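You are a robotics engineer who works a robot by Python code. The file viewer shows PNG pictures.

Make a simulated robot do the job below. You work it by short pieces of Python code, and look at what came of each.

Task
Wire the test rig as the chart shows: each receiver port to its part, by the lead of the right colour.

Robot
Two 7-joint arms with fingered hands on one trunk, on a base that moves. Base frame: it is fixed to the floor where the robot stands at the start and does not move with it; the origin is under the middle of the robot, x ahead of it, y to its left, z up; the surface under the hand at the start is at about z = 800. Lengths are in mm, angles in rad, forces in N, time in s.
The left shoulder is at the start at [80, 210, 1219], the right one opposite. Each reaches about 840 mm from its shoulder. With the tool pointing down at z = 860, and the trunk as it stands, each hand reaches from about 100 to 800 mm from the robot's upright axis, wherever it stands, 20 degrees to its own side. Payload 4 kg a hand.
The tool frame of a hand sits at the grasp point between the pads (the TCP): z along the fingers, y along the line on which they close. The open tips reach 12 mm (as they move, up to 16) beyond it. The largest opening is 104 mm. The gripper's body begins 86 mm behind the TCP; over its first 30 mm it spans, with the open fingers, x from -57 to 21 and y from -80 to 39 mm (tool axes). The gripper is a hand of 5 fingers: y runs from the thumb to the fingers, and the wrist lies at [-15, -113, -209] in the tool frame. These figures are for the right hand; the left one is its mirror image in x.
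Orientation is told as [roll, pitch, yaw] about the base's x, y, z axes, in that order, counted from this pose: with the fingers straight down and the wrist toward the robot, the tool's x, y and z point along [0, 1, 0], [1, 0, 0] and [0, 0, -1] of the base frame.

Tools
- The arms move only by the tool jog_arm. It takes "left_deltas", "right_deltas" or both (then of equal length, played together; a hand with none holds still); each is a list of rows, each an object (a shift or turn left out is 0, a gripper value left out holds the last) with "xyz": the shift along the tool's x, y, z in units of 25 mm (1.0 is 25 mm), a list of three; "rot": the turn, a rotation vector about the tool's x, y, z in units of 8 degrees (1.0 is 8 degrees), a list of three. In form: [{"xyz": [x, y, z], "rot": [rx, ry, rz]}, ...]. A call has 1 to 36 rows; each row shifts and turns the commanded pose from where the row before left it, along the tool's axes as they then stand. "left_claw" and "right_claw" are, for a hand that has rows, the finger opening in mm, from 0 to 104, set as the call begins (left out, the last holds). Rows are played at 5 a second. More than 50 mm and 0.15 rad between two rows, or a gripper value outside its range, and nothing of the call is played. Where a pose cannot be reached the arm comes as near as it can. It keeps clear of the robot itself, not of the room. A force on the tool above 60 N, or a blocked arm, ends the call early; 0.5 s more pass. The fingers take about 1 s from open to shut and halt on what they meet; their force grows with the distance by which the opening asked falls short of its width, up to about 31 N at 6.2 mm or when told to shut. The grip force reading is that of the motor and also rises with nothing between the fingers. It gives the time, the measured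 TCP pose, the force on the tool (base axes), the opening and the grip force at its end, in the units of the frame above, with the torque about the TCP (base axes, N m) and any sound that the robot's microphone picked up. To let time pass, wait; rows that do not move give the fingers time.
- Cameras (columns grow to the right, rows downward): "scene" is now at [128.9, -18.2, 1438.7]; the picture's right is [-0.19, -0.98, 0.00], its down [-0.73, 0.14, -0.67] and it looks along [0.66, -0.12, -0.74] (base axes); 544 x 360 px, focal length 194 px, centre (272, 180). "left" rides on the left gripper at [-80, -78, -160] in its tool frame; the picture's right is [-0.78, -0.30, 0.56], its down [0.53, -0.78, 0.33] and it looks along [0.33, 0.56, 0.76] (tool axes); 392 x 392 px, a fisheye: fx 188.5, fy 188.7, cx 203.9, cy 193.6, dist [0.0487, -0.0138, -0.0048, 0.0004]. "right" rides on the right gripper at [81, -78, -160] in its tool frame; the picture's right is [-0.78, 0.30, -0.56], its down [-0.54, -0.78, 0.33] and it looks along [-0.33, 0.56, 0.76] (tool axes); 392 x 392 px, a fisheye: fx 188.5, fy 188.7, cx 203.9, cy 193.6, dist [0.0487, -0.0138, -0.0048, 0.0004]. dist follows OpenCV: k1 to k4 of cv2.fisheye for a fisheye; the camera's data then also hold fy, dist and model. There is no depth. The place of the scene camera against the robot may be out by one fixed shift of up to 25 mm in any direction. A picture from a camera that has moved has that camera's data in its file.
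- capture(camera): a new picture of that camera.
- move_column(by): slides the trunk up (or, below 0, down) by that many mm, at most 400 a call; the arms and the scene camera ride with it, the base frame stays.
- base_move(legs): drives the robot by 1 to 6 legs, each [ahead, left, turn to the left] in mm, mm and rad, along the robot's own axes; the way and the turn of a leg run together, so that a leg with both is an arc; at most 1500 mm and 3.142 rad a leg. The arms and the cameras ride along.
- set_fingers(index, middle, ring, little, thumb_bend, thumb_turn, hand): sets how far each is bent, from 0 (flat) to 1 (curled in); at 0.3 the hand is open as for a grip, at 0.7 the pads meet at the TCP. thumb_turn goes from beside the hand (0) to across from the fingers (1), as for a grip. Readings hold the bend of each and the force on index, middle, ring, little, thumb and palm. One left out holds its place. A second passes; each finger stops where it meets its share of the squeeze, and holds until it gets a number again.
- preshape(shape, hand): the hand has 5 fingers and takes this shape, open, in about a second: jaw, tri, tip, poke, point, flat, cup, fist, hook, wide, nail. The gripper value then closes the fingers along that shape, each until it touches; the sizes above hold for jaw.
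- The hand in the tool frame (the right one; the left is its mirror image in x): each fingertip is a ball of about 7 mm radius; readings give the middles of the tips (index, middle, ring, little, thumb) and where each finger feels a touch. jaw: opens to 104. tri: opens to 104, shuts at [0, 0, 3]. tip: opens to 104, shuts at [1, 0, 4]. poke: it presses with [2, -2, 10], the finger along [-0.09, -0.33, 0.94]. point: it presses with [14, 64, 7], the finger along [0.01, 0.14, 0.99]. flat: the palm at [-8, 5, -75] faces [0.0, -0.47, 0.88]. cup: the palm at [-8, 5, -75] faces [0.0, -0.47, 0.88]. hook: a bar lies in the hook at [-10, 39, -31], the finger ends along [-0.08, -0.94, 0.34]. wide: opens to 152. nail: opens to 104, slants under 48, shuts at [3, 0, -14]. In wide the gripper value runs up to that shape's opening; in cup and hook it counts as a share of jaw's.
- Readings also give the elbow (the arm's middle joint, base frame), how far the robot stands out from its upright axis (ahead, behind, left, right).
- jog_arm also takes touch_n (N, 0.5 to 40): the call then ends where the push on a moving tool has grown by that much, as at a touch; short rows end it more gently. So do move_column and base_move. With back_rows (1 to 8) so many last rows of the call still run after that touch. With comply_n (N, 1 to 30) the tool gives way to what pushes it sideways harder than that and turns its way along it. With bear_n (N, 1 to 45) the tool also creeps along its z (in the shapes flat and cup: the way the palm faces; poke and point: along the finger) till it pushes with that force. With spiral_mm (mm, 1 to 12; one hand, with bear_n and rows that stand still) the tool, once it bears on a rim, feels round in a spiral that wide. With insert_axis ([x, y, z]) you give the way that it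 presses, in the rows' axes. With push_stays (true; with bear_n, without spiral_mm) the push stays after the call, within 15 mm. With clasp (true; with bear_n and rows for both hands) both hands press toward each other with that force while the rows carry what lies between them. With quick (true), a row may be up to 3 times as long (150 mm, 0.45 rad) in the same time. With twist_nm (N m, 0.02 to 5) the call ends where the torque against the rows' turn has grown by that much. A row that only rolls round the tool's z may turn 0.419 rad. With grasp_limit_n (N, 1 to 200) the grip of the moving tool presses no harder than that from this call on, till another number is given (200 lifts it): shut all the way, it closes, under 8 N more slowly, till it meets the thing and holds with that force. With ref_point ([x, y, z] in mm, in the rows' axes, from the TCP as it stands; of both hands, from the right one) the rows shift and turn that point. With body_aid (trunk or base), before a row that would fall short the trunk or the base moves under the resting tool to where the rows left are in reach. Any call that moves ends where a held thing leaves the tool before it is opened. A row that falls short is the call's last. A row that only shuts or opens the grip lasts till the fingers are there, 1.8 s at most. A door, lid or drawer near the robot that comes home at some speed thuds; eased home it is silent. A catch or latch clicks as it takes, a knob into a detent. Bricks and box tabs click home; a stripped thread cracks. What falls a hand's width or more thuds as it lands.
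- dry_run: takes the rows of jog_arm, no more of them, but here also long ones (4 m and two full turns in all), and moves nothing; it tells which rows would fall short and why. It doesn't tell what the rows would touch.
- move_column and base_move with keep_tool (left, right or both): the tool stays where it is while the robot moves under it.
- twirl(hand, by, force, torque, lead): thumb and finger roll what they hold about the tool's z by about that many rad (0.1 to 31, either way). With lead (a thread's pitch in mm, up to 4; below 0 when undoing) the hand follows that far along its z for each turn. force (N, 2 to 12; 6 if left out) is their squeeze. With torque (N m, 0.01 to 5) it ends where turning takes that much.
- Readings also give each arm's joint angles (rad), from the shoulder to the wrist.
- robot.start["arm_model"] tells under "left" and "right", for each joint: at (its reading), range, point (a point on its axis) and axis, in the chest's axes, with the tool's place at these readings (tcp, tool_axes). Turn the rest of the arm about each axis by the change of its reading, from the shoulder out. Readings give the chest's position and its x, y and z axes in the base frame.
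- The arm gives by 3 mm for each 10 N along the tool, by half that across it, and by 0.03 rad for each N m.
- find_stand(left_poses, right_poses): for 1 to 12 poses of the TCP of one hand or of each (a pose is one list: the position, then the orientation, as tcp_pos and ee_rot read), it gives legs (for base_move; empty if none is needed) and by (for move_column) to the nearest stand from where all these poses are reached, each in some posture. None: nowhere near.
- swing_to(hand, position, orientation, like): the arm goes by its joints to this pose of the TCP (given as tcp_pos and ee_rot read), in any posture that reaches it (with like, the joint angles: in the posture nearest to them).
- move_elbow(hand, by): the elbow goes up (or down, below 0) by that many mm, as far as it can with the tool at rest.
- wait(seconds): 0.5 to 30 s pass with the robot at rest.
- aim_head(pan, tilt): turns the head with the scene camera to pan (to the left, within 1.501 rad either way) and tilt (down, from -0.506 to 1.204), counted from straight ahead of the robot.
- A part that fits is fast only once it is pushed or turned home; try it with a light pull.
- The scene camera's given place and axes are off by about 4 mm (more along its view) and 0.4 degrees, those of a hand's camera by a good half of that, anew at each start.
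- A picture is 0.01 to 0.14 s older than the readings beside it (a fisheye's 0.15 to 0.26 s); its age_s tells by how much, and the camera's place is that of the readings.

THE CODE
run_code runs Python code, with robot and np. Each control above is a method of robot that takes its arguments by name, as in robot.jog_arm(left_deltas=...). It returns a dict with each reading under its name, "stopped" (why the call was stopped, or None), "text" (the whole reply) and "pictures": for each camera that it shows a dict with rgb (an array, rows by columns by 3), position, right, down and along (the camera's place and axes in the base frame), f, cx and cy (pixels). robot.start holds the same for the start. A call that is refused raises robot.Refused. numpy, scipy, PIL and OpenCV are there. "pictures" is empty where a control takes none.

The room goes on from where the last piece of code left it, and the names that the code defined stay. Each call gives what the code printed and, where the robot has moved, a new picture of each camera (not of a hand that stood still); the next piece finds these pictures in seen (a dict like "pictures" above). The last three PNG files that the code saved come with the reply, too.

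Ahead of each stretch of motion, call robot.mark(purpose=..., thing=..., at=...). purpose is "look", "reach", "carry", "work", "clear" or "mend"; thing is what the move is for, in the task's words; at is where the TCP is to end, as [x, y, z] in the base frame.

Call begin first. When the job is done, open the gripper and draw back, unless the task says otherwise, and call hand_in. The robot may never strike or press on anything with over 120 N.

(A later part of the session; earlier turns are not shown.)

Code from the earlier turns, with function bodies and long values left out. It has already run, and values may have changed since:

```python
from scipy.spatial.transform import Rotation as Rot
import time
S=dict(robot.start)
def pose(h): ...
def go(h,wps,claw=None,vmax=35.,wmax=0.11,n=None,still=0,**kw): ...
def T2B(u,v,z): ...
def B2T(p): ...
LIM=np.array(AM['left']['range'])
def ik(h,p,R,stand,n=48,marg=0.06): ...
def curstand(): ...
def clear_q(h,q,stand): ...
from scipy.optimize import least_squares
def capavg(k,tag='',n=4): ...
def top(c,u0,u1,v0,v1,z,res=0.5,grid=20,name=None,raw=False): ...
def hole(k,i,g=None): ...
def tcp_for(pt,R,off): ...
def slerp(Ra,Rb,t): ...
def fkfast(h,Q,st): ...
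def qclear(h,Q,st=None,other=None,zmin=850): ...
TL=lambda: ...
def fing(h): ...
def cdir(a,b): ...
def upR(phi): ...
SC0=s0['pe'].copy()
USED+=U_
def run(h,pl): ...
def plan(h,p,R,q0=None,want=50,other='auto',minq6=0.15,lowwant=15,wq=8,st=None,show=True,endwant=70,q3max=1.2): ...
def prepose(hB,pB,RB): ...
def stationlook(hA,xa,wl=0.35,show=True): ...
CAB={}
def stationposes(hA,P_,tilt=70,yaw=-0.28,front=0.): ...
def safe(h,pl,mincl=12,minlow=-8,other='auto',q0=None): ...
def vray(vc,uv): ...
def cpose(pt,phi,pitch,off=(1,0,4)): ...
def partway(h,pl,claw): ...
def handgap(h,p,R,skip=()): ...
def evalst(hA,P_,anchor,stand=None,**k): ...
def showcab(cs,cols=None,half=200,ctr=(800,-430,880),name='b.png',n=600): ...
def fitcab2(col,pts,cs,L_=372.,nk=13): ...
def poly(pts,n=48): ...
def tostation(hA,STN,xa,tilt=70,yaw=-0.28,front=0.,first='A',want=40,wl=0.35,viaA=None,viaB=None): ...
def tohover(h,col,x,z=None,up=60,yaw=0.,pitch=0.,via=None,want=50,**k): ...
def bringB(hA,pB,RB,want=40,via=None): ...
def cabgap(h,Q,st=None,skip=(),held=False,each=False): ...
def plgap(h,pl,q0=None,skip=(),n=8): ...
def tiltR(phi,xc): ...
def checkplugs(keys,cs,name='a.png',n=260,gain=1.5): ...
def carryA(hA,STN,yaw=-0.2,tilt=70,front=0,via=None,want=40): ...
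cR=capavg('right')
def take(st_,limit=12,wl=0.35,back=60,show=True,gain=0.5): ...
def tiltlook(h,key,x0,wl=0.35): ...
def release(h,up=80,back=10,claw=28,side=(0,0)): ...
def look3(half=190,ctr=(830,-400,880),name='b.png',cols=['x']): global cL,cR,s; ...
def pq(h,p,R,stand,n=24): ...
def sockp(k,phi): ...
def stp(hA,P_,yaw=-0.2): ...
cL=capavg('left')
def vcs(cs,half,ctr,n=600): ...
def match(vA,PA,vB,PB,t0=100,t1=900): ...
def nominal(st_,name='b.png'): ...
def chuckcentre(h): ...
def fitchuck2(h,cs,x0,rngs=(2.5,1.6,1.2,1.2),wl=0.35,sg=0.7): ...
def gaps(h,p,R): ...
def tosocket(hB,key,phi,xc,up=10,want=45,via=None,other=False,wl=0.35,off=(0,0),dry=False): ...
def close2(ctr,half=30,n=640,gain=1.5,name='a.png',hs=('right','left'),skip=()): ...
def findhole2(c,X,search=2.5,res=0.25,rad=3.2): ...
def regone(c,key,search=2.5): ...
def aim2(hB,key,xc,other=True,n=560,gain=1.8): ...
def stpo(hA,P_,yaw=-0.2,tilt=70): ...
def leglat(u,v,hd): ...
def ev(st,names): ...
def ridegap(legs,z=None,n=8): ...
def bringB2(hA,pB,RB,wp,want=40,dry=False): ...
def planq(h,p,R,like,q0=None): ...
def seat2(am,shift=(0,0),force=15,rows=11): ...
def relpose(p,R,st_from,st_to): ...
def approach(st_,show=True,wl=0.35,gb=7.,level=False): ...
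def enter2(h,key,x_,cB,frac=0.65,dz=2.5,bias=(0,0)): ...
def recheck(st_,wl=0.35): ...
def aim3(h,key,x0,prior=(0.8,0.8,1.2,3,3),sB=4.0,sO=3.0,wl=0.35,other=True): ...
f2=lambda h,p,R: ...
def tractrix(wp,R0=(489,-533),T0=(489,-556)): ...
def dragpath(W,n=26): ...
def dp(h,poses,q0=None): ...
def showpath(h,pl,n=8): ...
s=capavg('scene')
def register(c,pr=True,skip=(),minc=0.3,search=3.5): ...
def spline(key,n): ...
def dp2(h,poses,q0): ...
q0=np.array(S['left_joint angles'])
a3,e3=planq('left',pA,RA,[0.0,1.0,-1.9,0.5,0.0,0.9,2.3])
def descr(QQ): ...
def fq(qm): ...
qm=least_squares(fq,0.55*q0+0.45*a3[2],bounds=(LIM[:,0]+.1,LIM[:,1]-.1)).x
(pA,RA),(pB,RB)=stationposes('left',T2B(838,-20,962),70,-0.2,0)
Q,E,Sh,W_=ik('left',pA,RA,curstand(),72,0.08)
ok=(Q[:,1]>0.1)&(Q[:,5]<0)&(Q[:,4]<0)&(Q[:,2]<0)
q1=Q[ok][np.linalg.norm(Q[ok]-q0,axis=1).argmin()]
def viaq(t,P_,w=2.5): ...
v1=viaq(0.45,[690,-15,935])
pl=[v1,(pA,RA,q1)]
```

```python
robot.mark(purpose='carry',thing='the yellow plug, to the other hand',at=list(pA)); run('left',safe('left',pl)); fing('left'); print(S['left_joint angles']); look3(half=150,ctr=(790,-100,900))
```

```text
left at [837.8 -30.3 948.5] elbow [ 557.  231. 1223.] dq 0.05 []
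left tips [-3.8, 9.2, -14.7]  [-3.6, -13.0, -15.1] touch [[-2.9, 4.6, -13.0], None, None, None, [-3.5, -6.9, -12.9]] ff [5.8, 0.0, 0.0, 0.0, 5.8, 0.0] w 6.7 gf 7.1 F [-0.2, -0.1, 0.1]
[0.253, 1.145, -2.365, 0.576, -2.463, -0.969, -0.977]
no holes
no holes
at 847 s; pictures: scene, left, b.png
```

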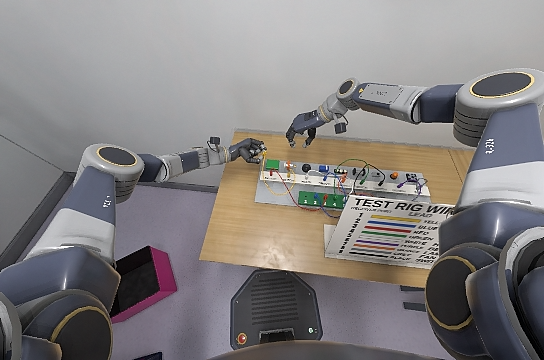

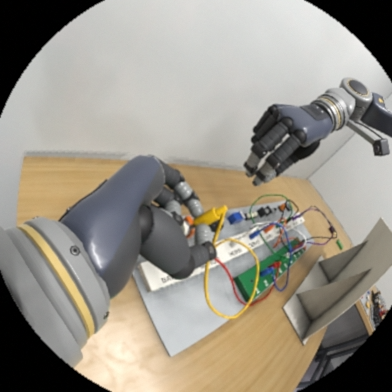

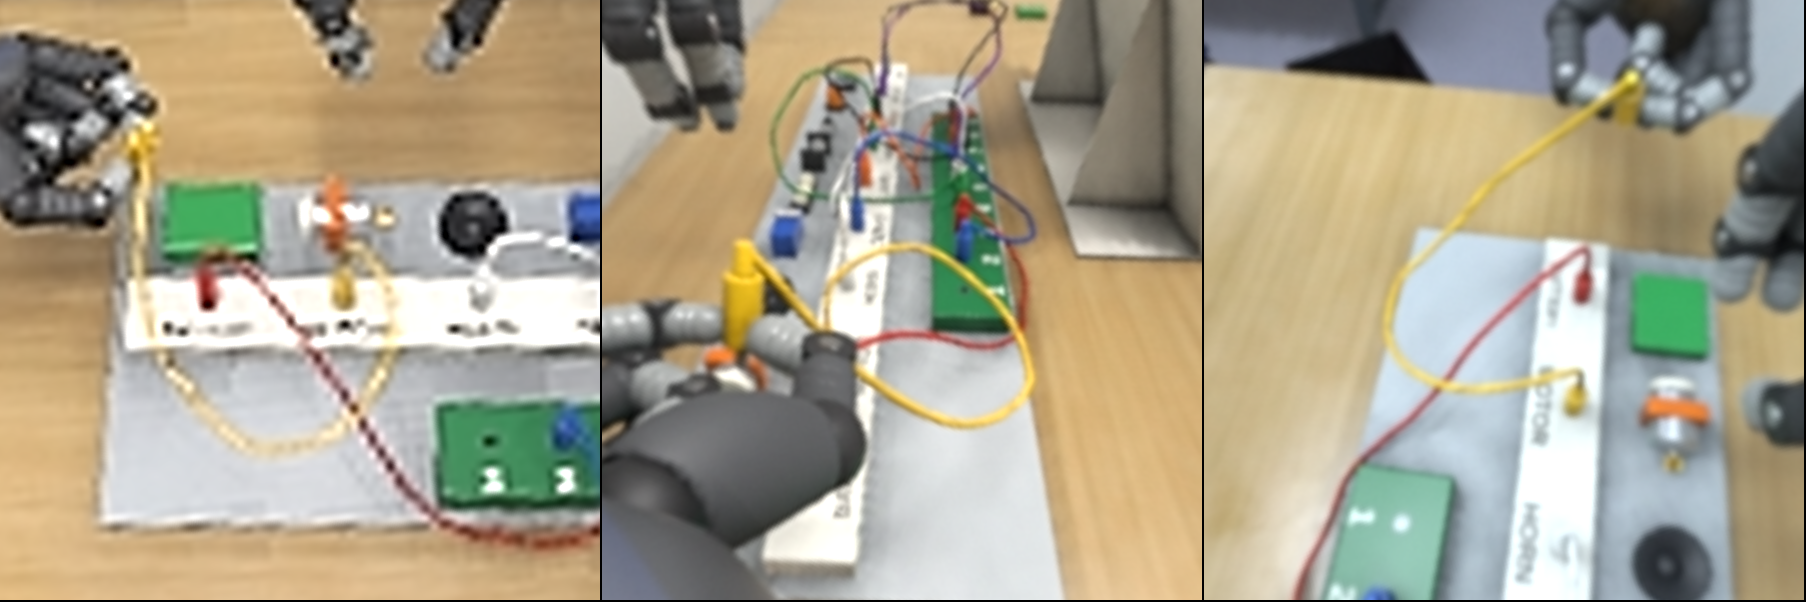

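```python
CAB['yellow']=poly([(834,-124,859),(826,-130,892),(790,-145,900),(745,-135,880),(718,-95,865),(735,-50,880),(785,-30,935),(835,-29,978)]); showcab([s,cL,cR],['yellow'],half=150,ctr=(790,-100,900))
pre=prepose('right',pB,RB); pl=plan('right',*pre,want=30); plgap('right',pl)
if len(pl)==1:
    robot.mark(purpose='reach',thing='the yellow plug in the other hand',at=list(pB)); run('right',safe('right',pl)); st_=stationlook('left',np.array([-9.0,-2.3,-12.8,-2,1.5]))
```

```text
direct q [ 0.49  1.35 -1.98  0.97 -0.32  0.57  1.61] E [ 676. -418. 1276.] cl [101.  87.  73.  62.  54.  47.  38.  33.] low [117. 114. 112. 110. 109. 108. 108. 108.] [[875.0, -133.0, 986.0], [877.0, -109.0, 984.0], [880.0, -86.0, 983.0], [882.0, -65.0, 984.0]]
right at [884.5 -46.5 984.1] elbow [ 680. -426. 1277.] dq 0.05 []
no holes
no holes
own [ -9.23  -2.8  -12.12 -11.04  -3.1 ] sd [0.6 0.6 1.1 9.9 5.3] rms 0.32
joint [ -9.6   -2.77 -12.29  -2.86   1.49] sd [0.3 0.2 0.3 1.7 1. ] rms 0.39
holes 0 0 in B [49.43  5.93 25.53] [-0.02  0.05  1.  ]
at 848 s; pictures: scene, right, b.png, a.png
```

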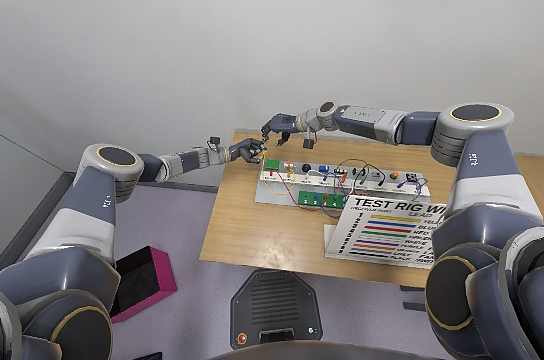

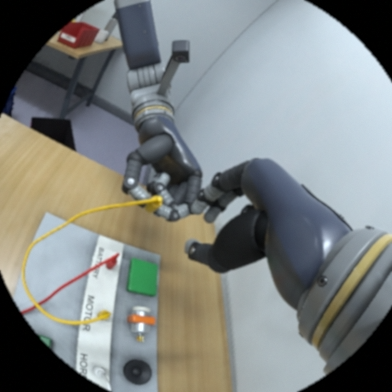

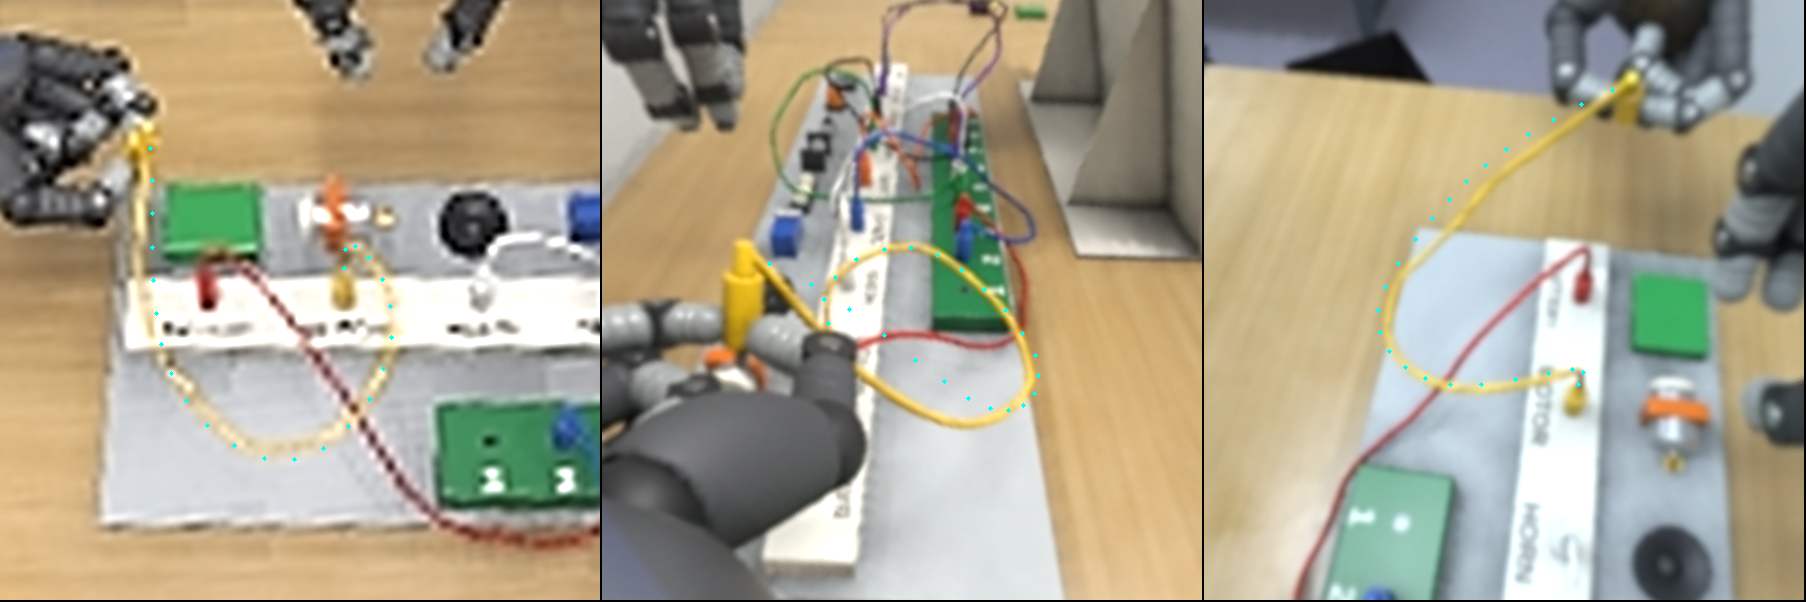

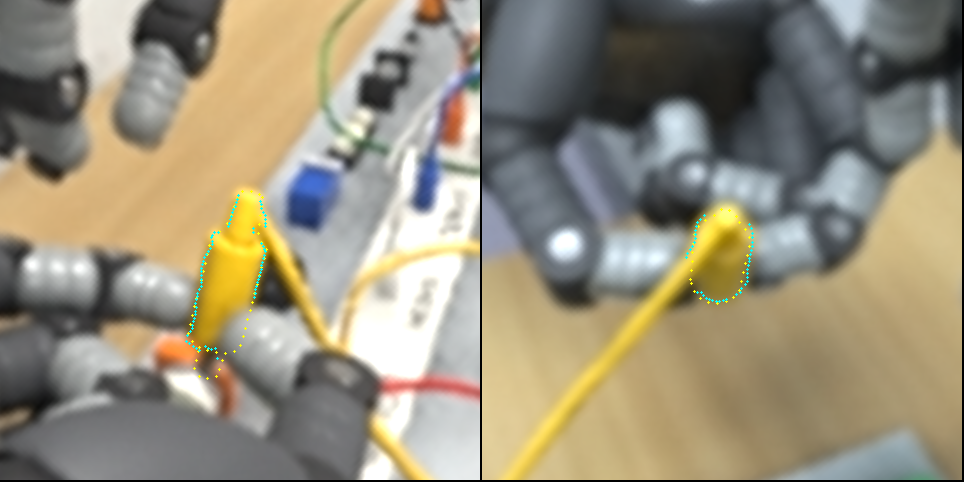

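```python
st_=approach(st_,gb=6.8,level=True); nominal(st_); print(clear_q('right',S['right_joint angles'],curstand()))
```

```text
no holes
no holes
joint [ -8.69  -2.97 -11.23  -1.74   3.76] sd [0.3 0.2 0.2 1.1 0.9] rms 0.27
in B [ 0.03  2.71 10.64] [-0.04 -0.02  1.  ] ffA [6.4, 0.0, 0.1, 0.1, 6.4, 0.0] ffB [0.1, 0.0, 0.0, 0.0, 0.0, 0.1] elbow [ 668. -442. 1260.]
no holes
no holes
83.46346599853996
at 850 s; pictures: scene, right, a.png, b.png
```

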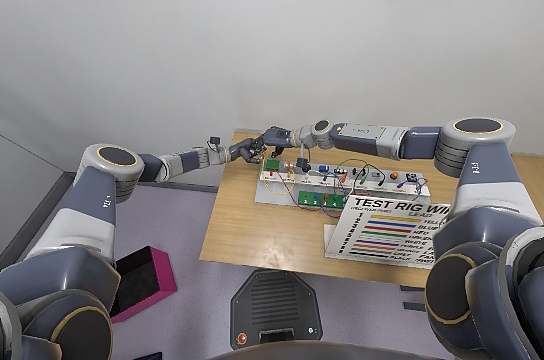

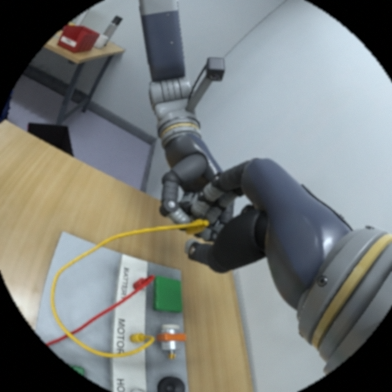

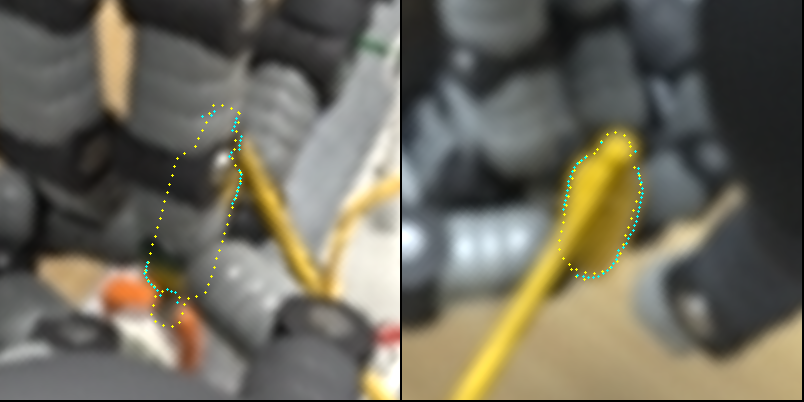

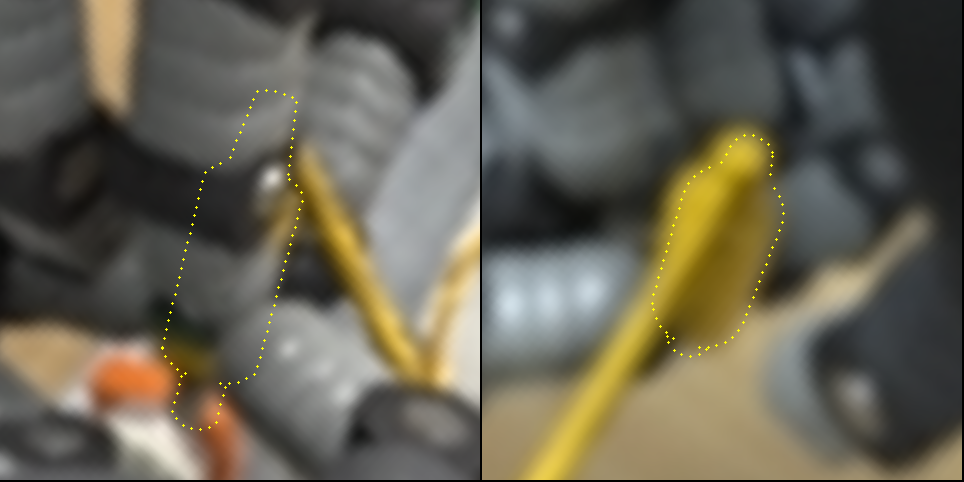

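```python
xc=take(st_,gain=0.8,back=70); print(xc)
CAB['yellow']=CAB['yellow'][:10]
H=hole('P',1); tipc=xc[:3]+TL()*cdir(*xc[3:])
for phi in (100,110,120,135):
    R=tiltR(phi,xc); print(phi,pq('right',tcp_for(H,R,tipc),R,curstand()),[{k:v for k,v in gaps('right',tcp_for(H+[0,0,dz],R,tipc),R).items() if v<25} for dz in (-10,20)])
pl=plan('right',T2B(835,-215,975),upR(88),want=40); plgap('right',pl)
pl+=plan('right',T2B(755,-215,925),upR(108),q0=pl[-1][2],want=40); plgap('right',pl)
```

```text
err [0.03 0.91 0.34]
right tips [8.6, 7.2, 4.0] [-8.6, 7.9, 4.1] [0.5, -10.5, 2.5] touch [[5.6, 5.0, 4.8], [-5.6, 4.7, 7.1], None, None, [1.2, -5.6, 3.1]] ff [4.4, 7.5, 0.1, 0.0, 8.1, 0.1] w 1.8 gf 8.4 F [0.35, 0.54, 1.18]
right tips [8.7, 7.4, 3.2] [-8.4, 6.9, 3.7] [0.5, -10.5, 2.5] touch [[4.1, 4.0, 3.1], [-3.7, 3.6, 5.6], None, None, [0.3, -6.2, 3.1]] ff [4.5, 7.4, 0.1, 0.1, 8.0, 0.0] w 4.0 gf 8.1 F [-0.4, -1.2, -0.5]
no holes
no holes
chuck [-0.26  0.06 11.24  4.91 -4.04] sd [0.3 0.3 0.2 1.9 1.8] rms 0.31 tip in tool [ 1.44 -1.34 31.11]
[-0.26  0.06 11.24  4.91 -4.04]
100 (np.float64(34.23286593091336), np.float64(1.26028977839872)) [{'blue': 4.0, 'red': 19.0, 'yellow': 17.0}, {'blue': 13.0}]
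110 (np.float64(64.63035381334475), np.float64(1.1668905714760542)) [{'blue': 7.0, 'red': 22.0, 'yellow': 17.0}, {'blue': 14.0}]
120 (np.float64(74.0698135397418), np.float64(1.0708277747534136)) [{'blue': 12.0, 'yellow': 19.0}, {'blue': 16.0}]
135 (np.float64(84.0326202858831), np.float64(0.925922830574351)) [{'blue': 20.0, 'yellow': 24.0}, {'blue': 21.0}]
direct q [ 0.72  1.6  -2.23  1.2  -0.46  0.75  1.65] E [ 652. -480. 1356.] cl [ 55.  72.  92. 110. 105. 104. 107. 112.] low [ 96.  96.  96.  96.  97.  99. 102. 106.] [[833.0, -49.0, 973.0], [835.0, -86.0, 971.0], [837.0, -125.0, 971.0], [837.0, -168.0, 972.0]]
direct q [ 0.74  1.51 -2.28  1.3  -0.54  0.79  1.38] E [ 649. -485. 1330.] cl [112. 103.  94.  86.  78.  71.  64.  58.] low [106.  98.  90.  83.  76.  69.  62.  56.] [[825.0, -215.0, 968.0], [808.0, -215.0, 956.0], [791.0, -215.0, 945.0], [774.0, -215.0, 935.0]]
at 856 s; pictures: scene, right, left, b.png
```

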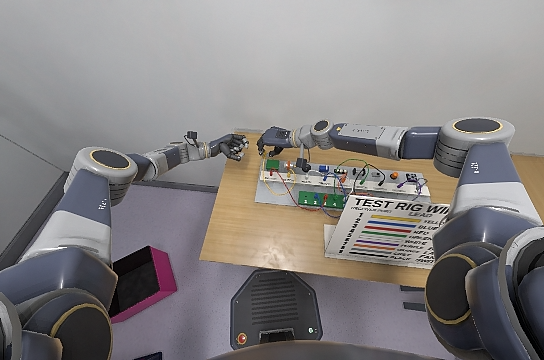

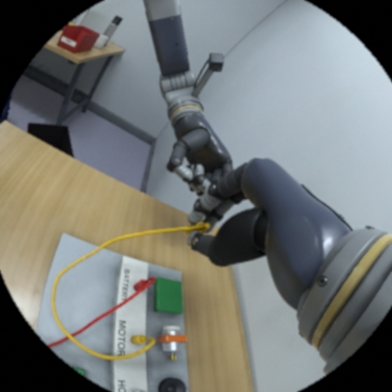

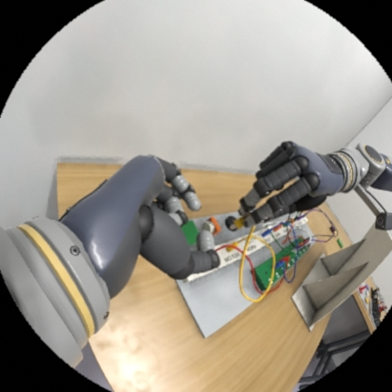

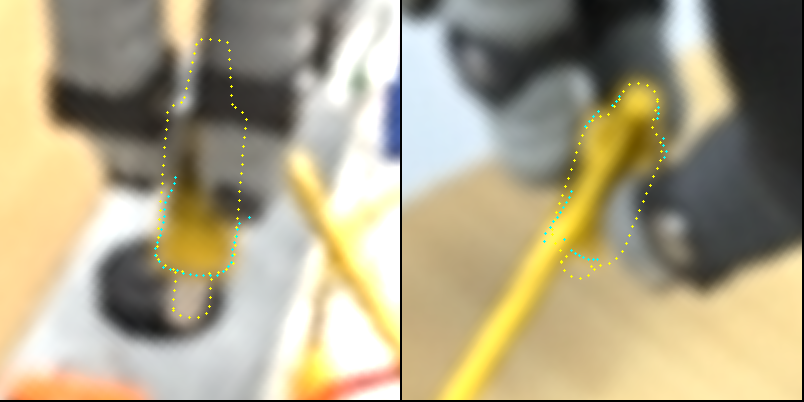

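```python
pl=plan('right',T2B(825,-235,1005),upR(90),want=40); plgap('right',pl)
robot.mark(purpose='carry',thing='the yellow plug to port 1',at=list(tcp_for(H,tiltR(118,xc),tipc))); run('right',safe('right',pl)); fing('right'); look3(half=140,ctr=(770,-160,890))
```

```text
direct q [ 0.79  1.68 -2.21  1.27 -0.44  0.8   1.62] E [ 638. -496. 1380.] cl [ 55.  76. 100. 107. 103. 105. 111. 118.] low [ 96. 101. 106. 111. 116. 122. 128. 136.] [[833.0, -52.0, 978.0], [835.0, -92.0, 984.0], [835.0, -136.0, 990.0], [832.0, -184.0, 997.0]]
right at [ 825.3 -235.  1004.9] elbow [ 639. -499. 1383.] dq 0.04 []
right tips [9.5, 8.0, 4.2] [-9.3, 6.2, 4.1] [0.4, -11.4, 3.0] touch [[4.9, 4.9, 5.0], [-4.9, 3.3, 4.4], None, None, [0.6, -5.0, 3.2]] ff [4.8, 6.7, 0.1, 0.0, 8.6, 0.1] w 2.8 gf 8.8 F [-0.2, -0.2, -0.4]
no holes
at 858 s; pictures: scene, right, b.png
```

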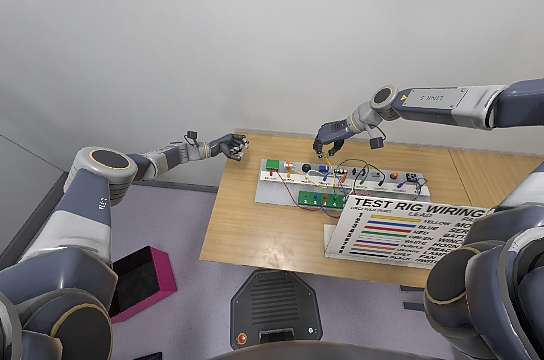

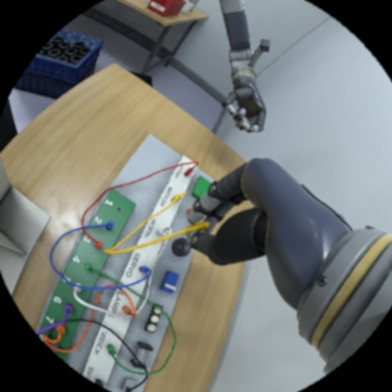

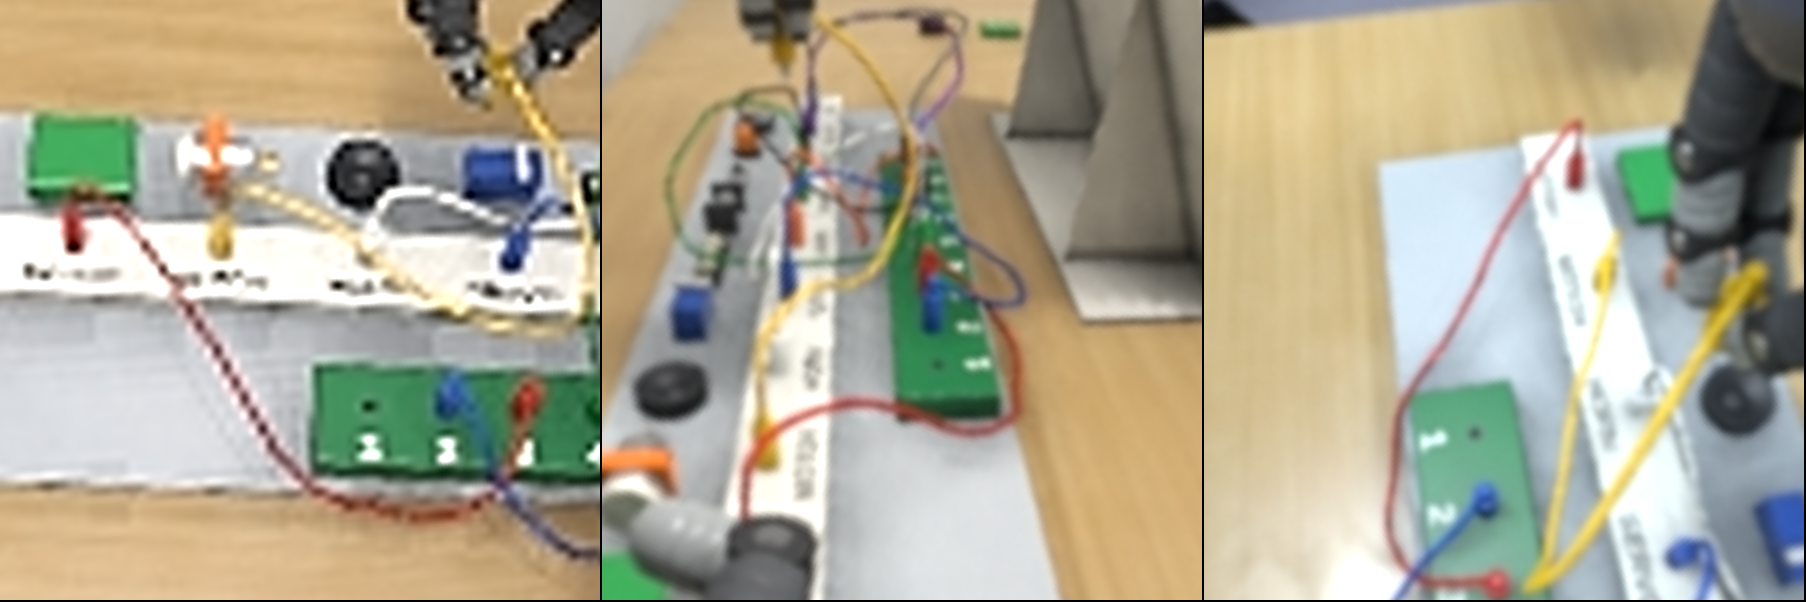

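```python
xc=np.array([-0.1,0.3,11.0,2.5,-3.]); tipc=xc[:3]+20*cdir(*xc[3:])
CAB['yellow']=poly([(834,-124,859),(830,-135,890),(812,-185,893),(795,-235,880),(780,-280,878)])
pl=tosocket('right',('P',1),115,xc,up=13,want=40,via=[(750,-196,930,110)],dry=True)
run('right',pl); fing('right'); x_,cB,cO=aim3('right',('P',1),xc,prior=(0.7,0.7,0.9,2.5,2.5))
```

```text
direct q [ 0.71  1.51 -2.25  1.32 -0.58  0.79  1.42] E [ 654. -477. 1328.] cl [113. 103.  94.  85.  77.  69.  62.  56.] low [138. 127. 115. 104.  93.  82.  71.  61.] [[811.0, -229.0, 997.0], [797.0, -221.0, 979.0], [782.0, -212.0, 963.0], [767.0, -204.0, 947.0]]
direct q [ 0.67  1.36 -2.33  1.13 -0.46  0.82  1.12] E [ 657. -464. 1284.] cl [56. 59. 62. 65. 68. 71. 74. 75.] low [61. 52. 43. 34. 26. 17.  8. -2.] [[751.0, -196.0, 922.0], [751.0, -197.0, 909.0], [751.0, -198.0, 896.0], [750.0, -199.0, 883.0]]
   gap blue [93 88 85 85 87 80 70 63 58 52 47 43 40 36 30 25 21]
   gap yellow [95 83 72 61 53 47 45 47 53 51 46 43 40 36 29 23 18]
right at [ 747.6 -201.1  870.4] elbow [ 659. -471. 1286.] dq 0.03 []
right tips [9.0, 7.9, 4.1] [-8.7, 5.3, 4.5] [0.5, -10.5, 3.2] touch [[5.0, 4.9, 4.0], [-4.6, 3.7, 4.9], None, None, [1.0, -5.2, 2.8]] ff [5.4, 7.4, 0.0, 0.0, 8.6, 0.1] w 1.1 gf 8.2 F [-0.7, 0.4, -0.1]
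right seen off [-0.3   0.48] reg [-0.1  0.4 -0.1] [-0.4 -0.1 -0. ] 0.49
other: no hole
no holes
chuck [-0.02  0.27 12.06  2.18 -4.38] sd [0.3 0.3 0.4 1.5 1.7] rms 0.33 tip in tool [ 0.74 -1.25 31.99]
tip-hole [-0.69  0.35 12.67] axis [ 0.01 -0.02 -1.  ]
kept [-0.95  0.72 13.73]
at 860 s; pictures: scene, right, a.png
```

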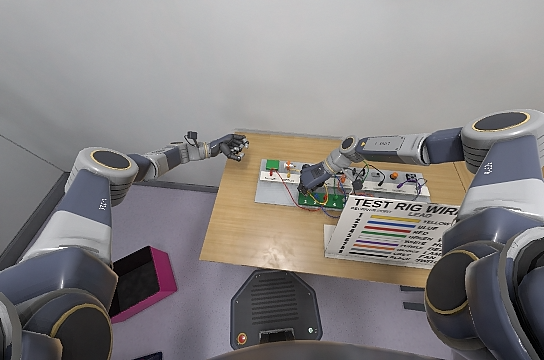

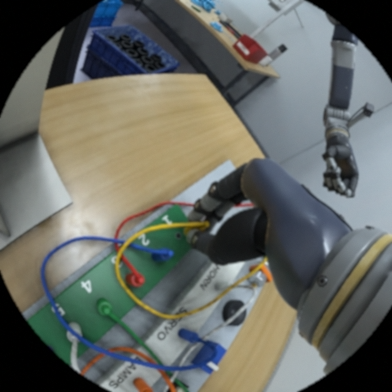

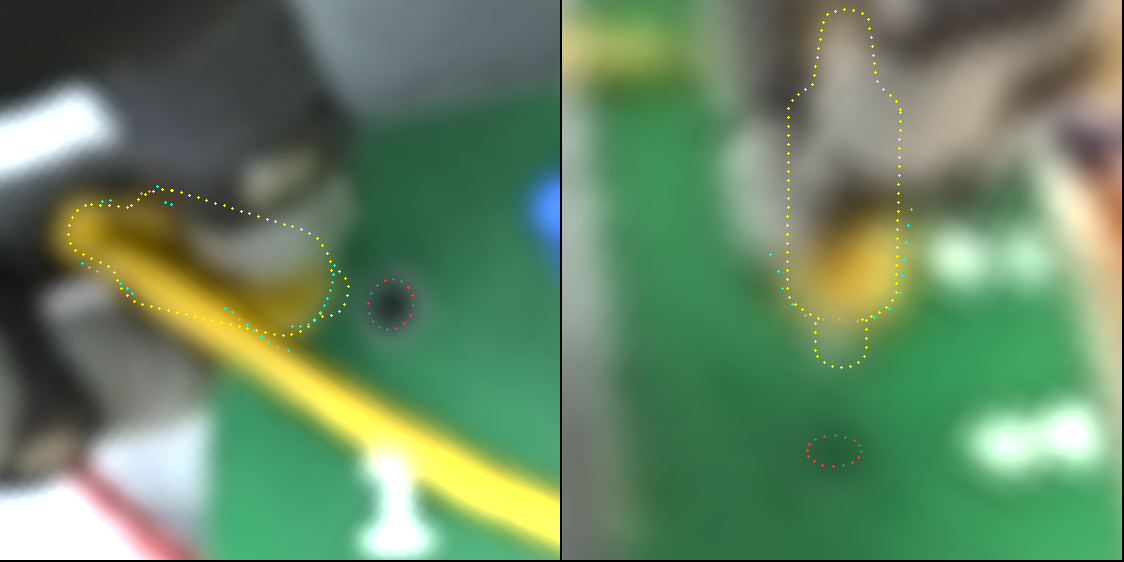

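```python
am,t=enter2('right',('P',1),x_,cB,frac=0.5)
if t[2]<-2.4 and np.hypot(*S['right_ft_force'][:2])<3: ok,t=seat2(am,(0,0),force=15); print(B2T(S['right_elbow']))
```

```text
no holes
tip-hole [-0.62 -0.7  -4.6 ] holes 0 F [0.8, -0.8, -0.6] ff [7.1, 6.7, 0.0, 0.0, 11.2, 0.0] [] | stopped in row 6 (right hand): the force on the tool changed by as much as was asked; the commanded pose now lies on the row's line, as far along as the tool got
elbow [ 653. -468. 1264.]
no holes
tip-hole [  1.02  -0.1  -12.99] holes 0 F [0.65, -1.19, 10.97] ff [9.2, 8.9, 0.1, 0.0, 14.2, 0.1] ['heard: snap'] | None
True
right tips [8.7, 8.6, 4.7] [-8.9, 3.0, 2.5] [2.8, -8.9, 2.1] touch [[6.5, 5.8, 3.8], [-4.9, 2.7, 3.3], None, None, [1.3, -4.6, 2.6]] ff [9.2, 8.9, 0.1, 0.0, 14.2, 0.1] w 3.0 gf 12.1 F [0.65, -1.19, 10.97]
[ 654.71 -465.05 1257.6 ]
at 866 s; pictures: scene, right
```

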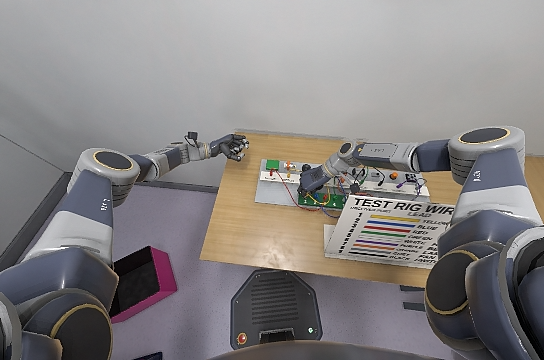

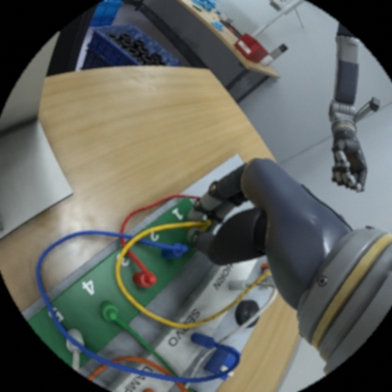

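```python
USED.append(('P',1)); release('right',up=140,back=25,claw=25,side=(10,10))
look3(half=170,ctr=(780,-200,860)); print(B2T(pose('right')[0]),B2T(S['right_elbow']),len(set(USED)))
```

```text
F [-0.9, -0.7, -0.1] [0.0, 0.1, 0.0, 0.0, 0.1, 0.1]
Traceback (most recent call last):
  File "code172", line 9, in look3
    time.sleep(0.3); s=capavg('scene'); regscene(s); cL=capavg('left'); register(cL,pr=False); cR=capavg('right'); register(cR,pr=False); showcab([s,cL,cR],cols,half=half,ctr=ctr,name=name)
                                        ~~~~~~~~^^^
  File "code68", line 19, in regscene
    sol=least_squares(f,s['pe'],loss='cauchy',f_scale=1.5,x_scale=[1,1,1,.002,.002,.002]); s['pe']=sol.x
  File "code68", line 18, in <lambda>
    f=lambda e:np.r_[((project(cor(s,e),X)-U)/0.3).ravel(),(e-SC0)/[4,4,4,.004,.004,.004]]
                       ~~~~~~~^^^^^^^^^^^^
  File "code2", line 18, in project
    return uv.reshape(sh+(2,))
           ~~~~~~~~~~^^^^^^^^^
ValueError: cannot reshape array of size 0 into shape (2,)
at 870 s; pictures: scene, right
```

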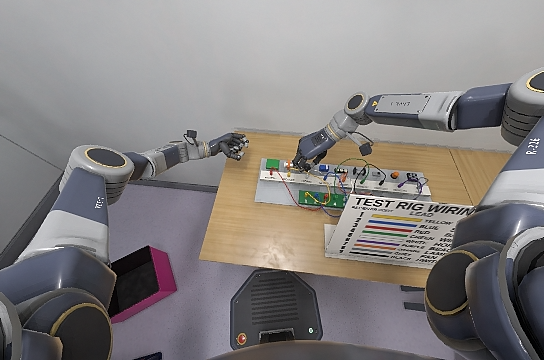

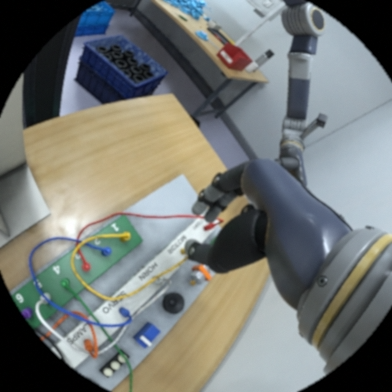

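```python
s=capavg('scene',n=6); s['pe']=SC0.copy(); cL=capavg('left',n=6); cR=capavg('right',n=6)
print(len(set(USED)),B2T(pose('right')[0]),B2T(pose('left')[0]),S['right_ft_force'])
keysL=[('P',1),('P',2),('P',3),('P',4),('P',5),('S',1),('S',2),('S',3),('S',4),('S',5)]
checkplugs(keysL[:5],[cR,cL],name='a.png',n=300); checkplugs(keysL[5:],[cR,cL],name='b.png',n=300)
top(s,640,980,-740,40,830,0.45,0,'c.png');
```

```text
18 [ 782.51 -179.45  982.6 ] [844.26  39.59 958.  ] [-0.9, -0.7, -0.1]
at 870 s; pictures: a.png, b.png, c.png
```

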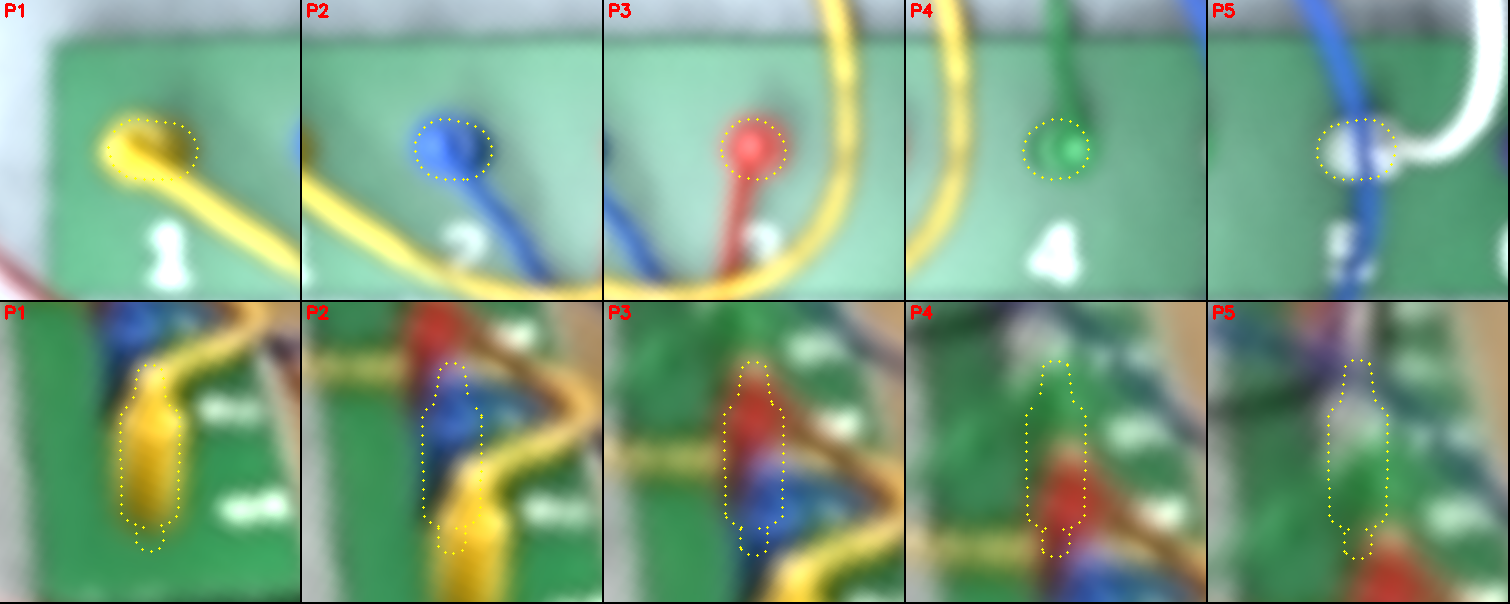

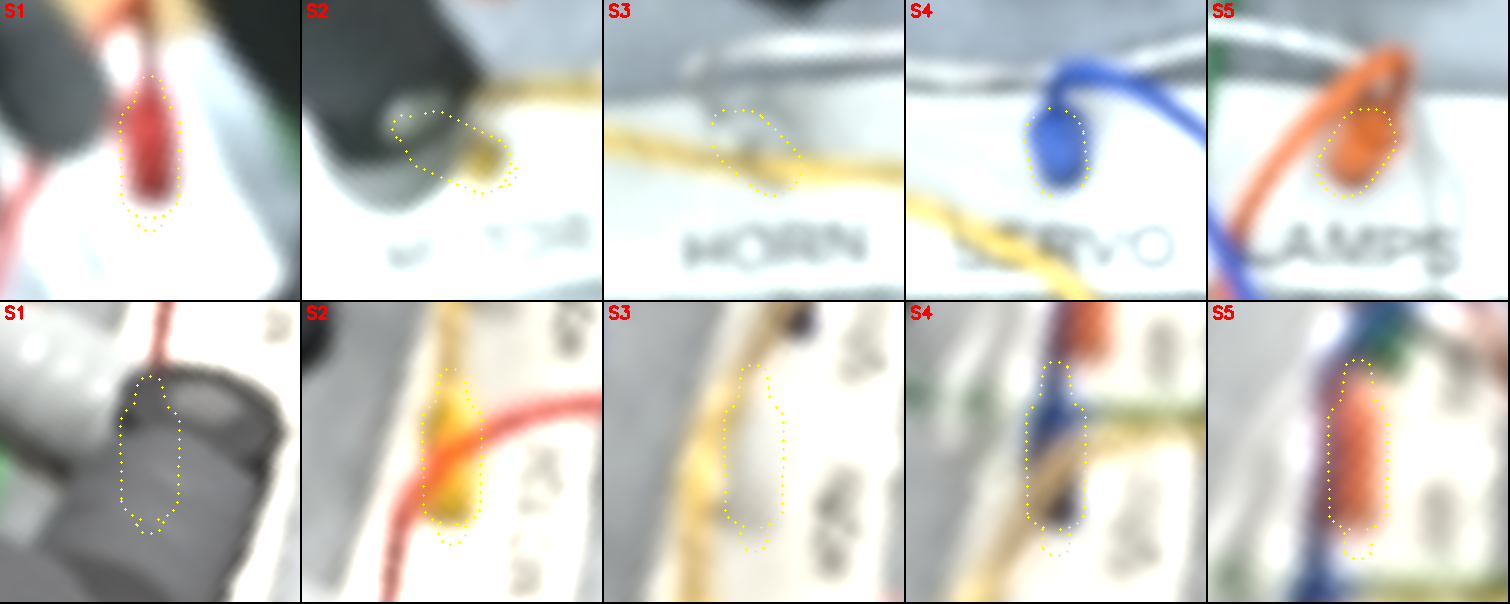

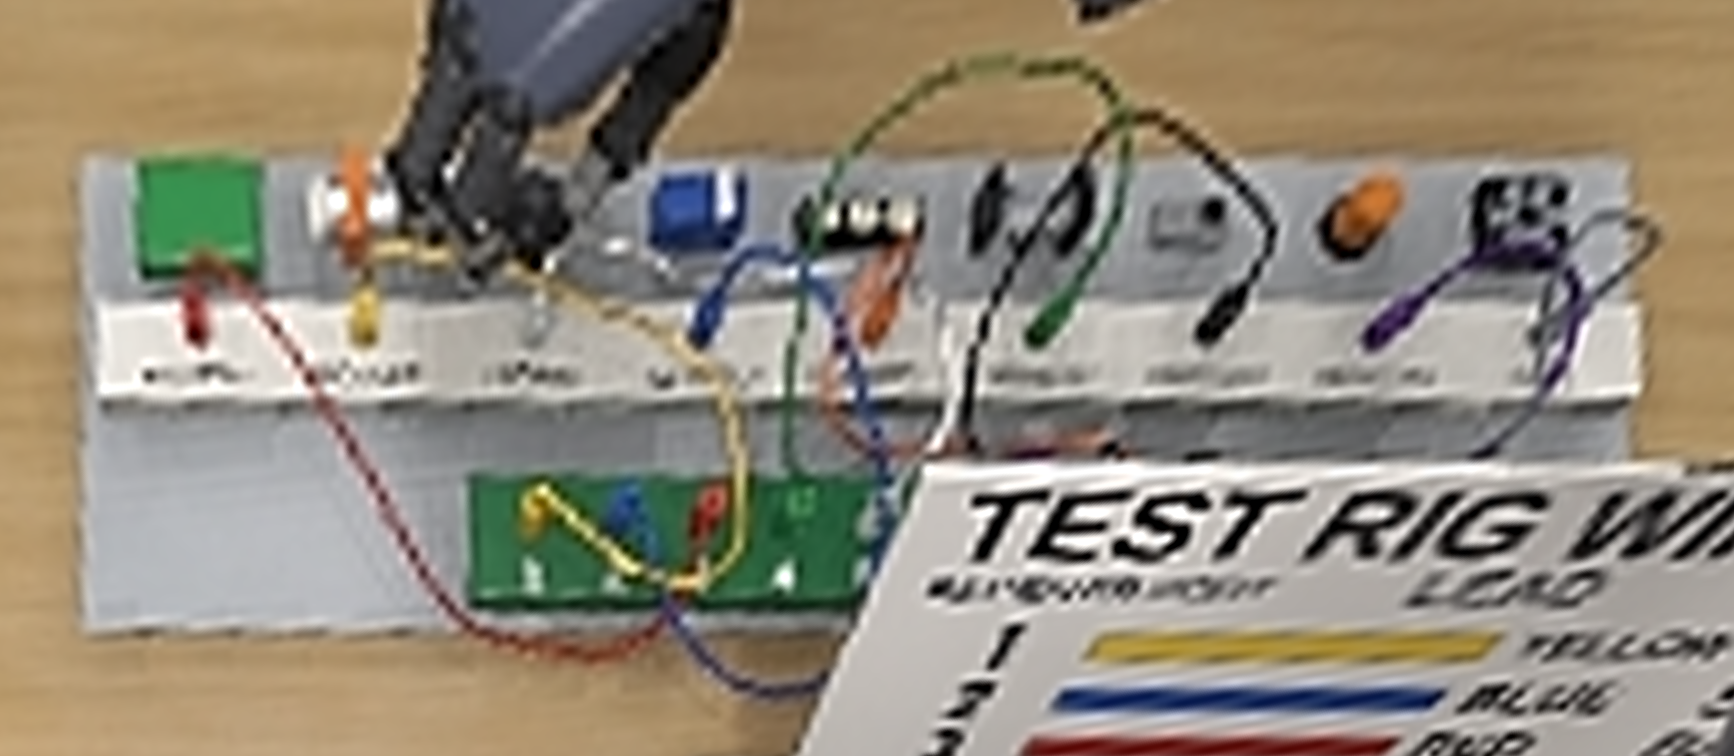

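```python
R1=upR(105); p1=T2B(835,-370,1020); print(f2('right',p1,R1),handgap('right',p1,R1))
robot.mark(purpose='clear',thing='the wired rig',at=list(T2B(800,-420,1140)))
r=go('right',[(p1,R1)],claw=104,vmax=28); print(r['stopped'],B2T(pose('right')[0]),B2T(S['right_elbow']),S['right_ft_force'])
time.sleep(0.4); cR=capavg('right',n=6); s=capavg('scene',n=6); s['pe']=SC0.copy()
checkplugs([('P',5),('P',6),('P',7),('P',8),('P',9)],[cR],name='a.png',n=300); checkplugs([('S',5),('S',6),('S',7),('S',8),('S',9)],[cR,s],name='b.png',n=300)
top(cR,690,900,-720,-280,835,0.3,0,'c.png');
```

```text
163/1.0 113.59906196217256
None [ 834.92 -371.88 1022.4 ] [ 613.58 -529.65 1370.4 ] [0.4, -0.8, 0.4]
at 873 s; pictures: scene, right, a.png, b.png, c.png
```

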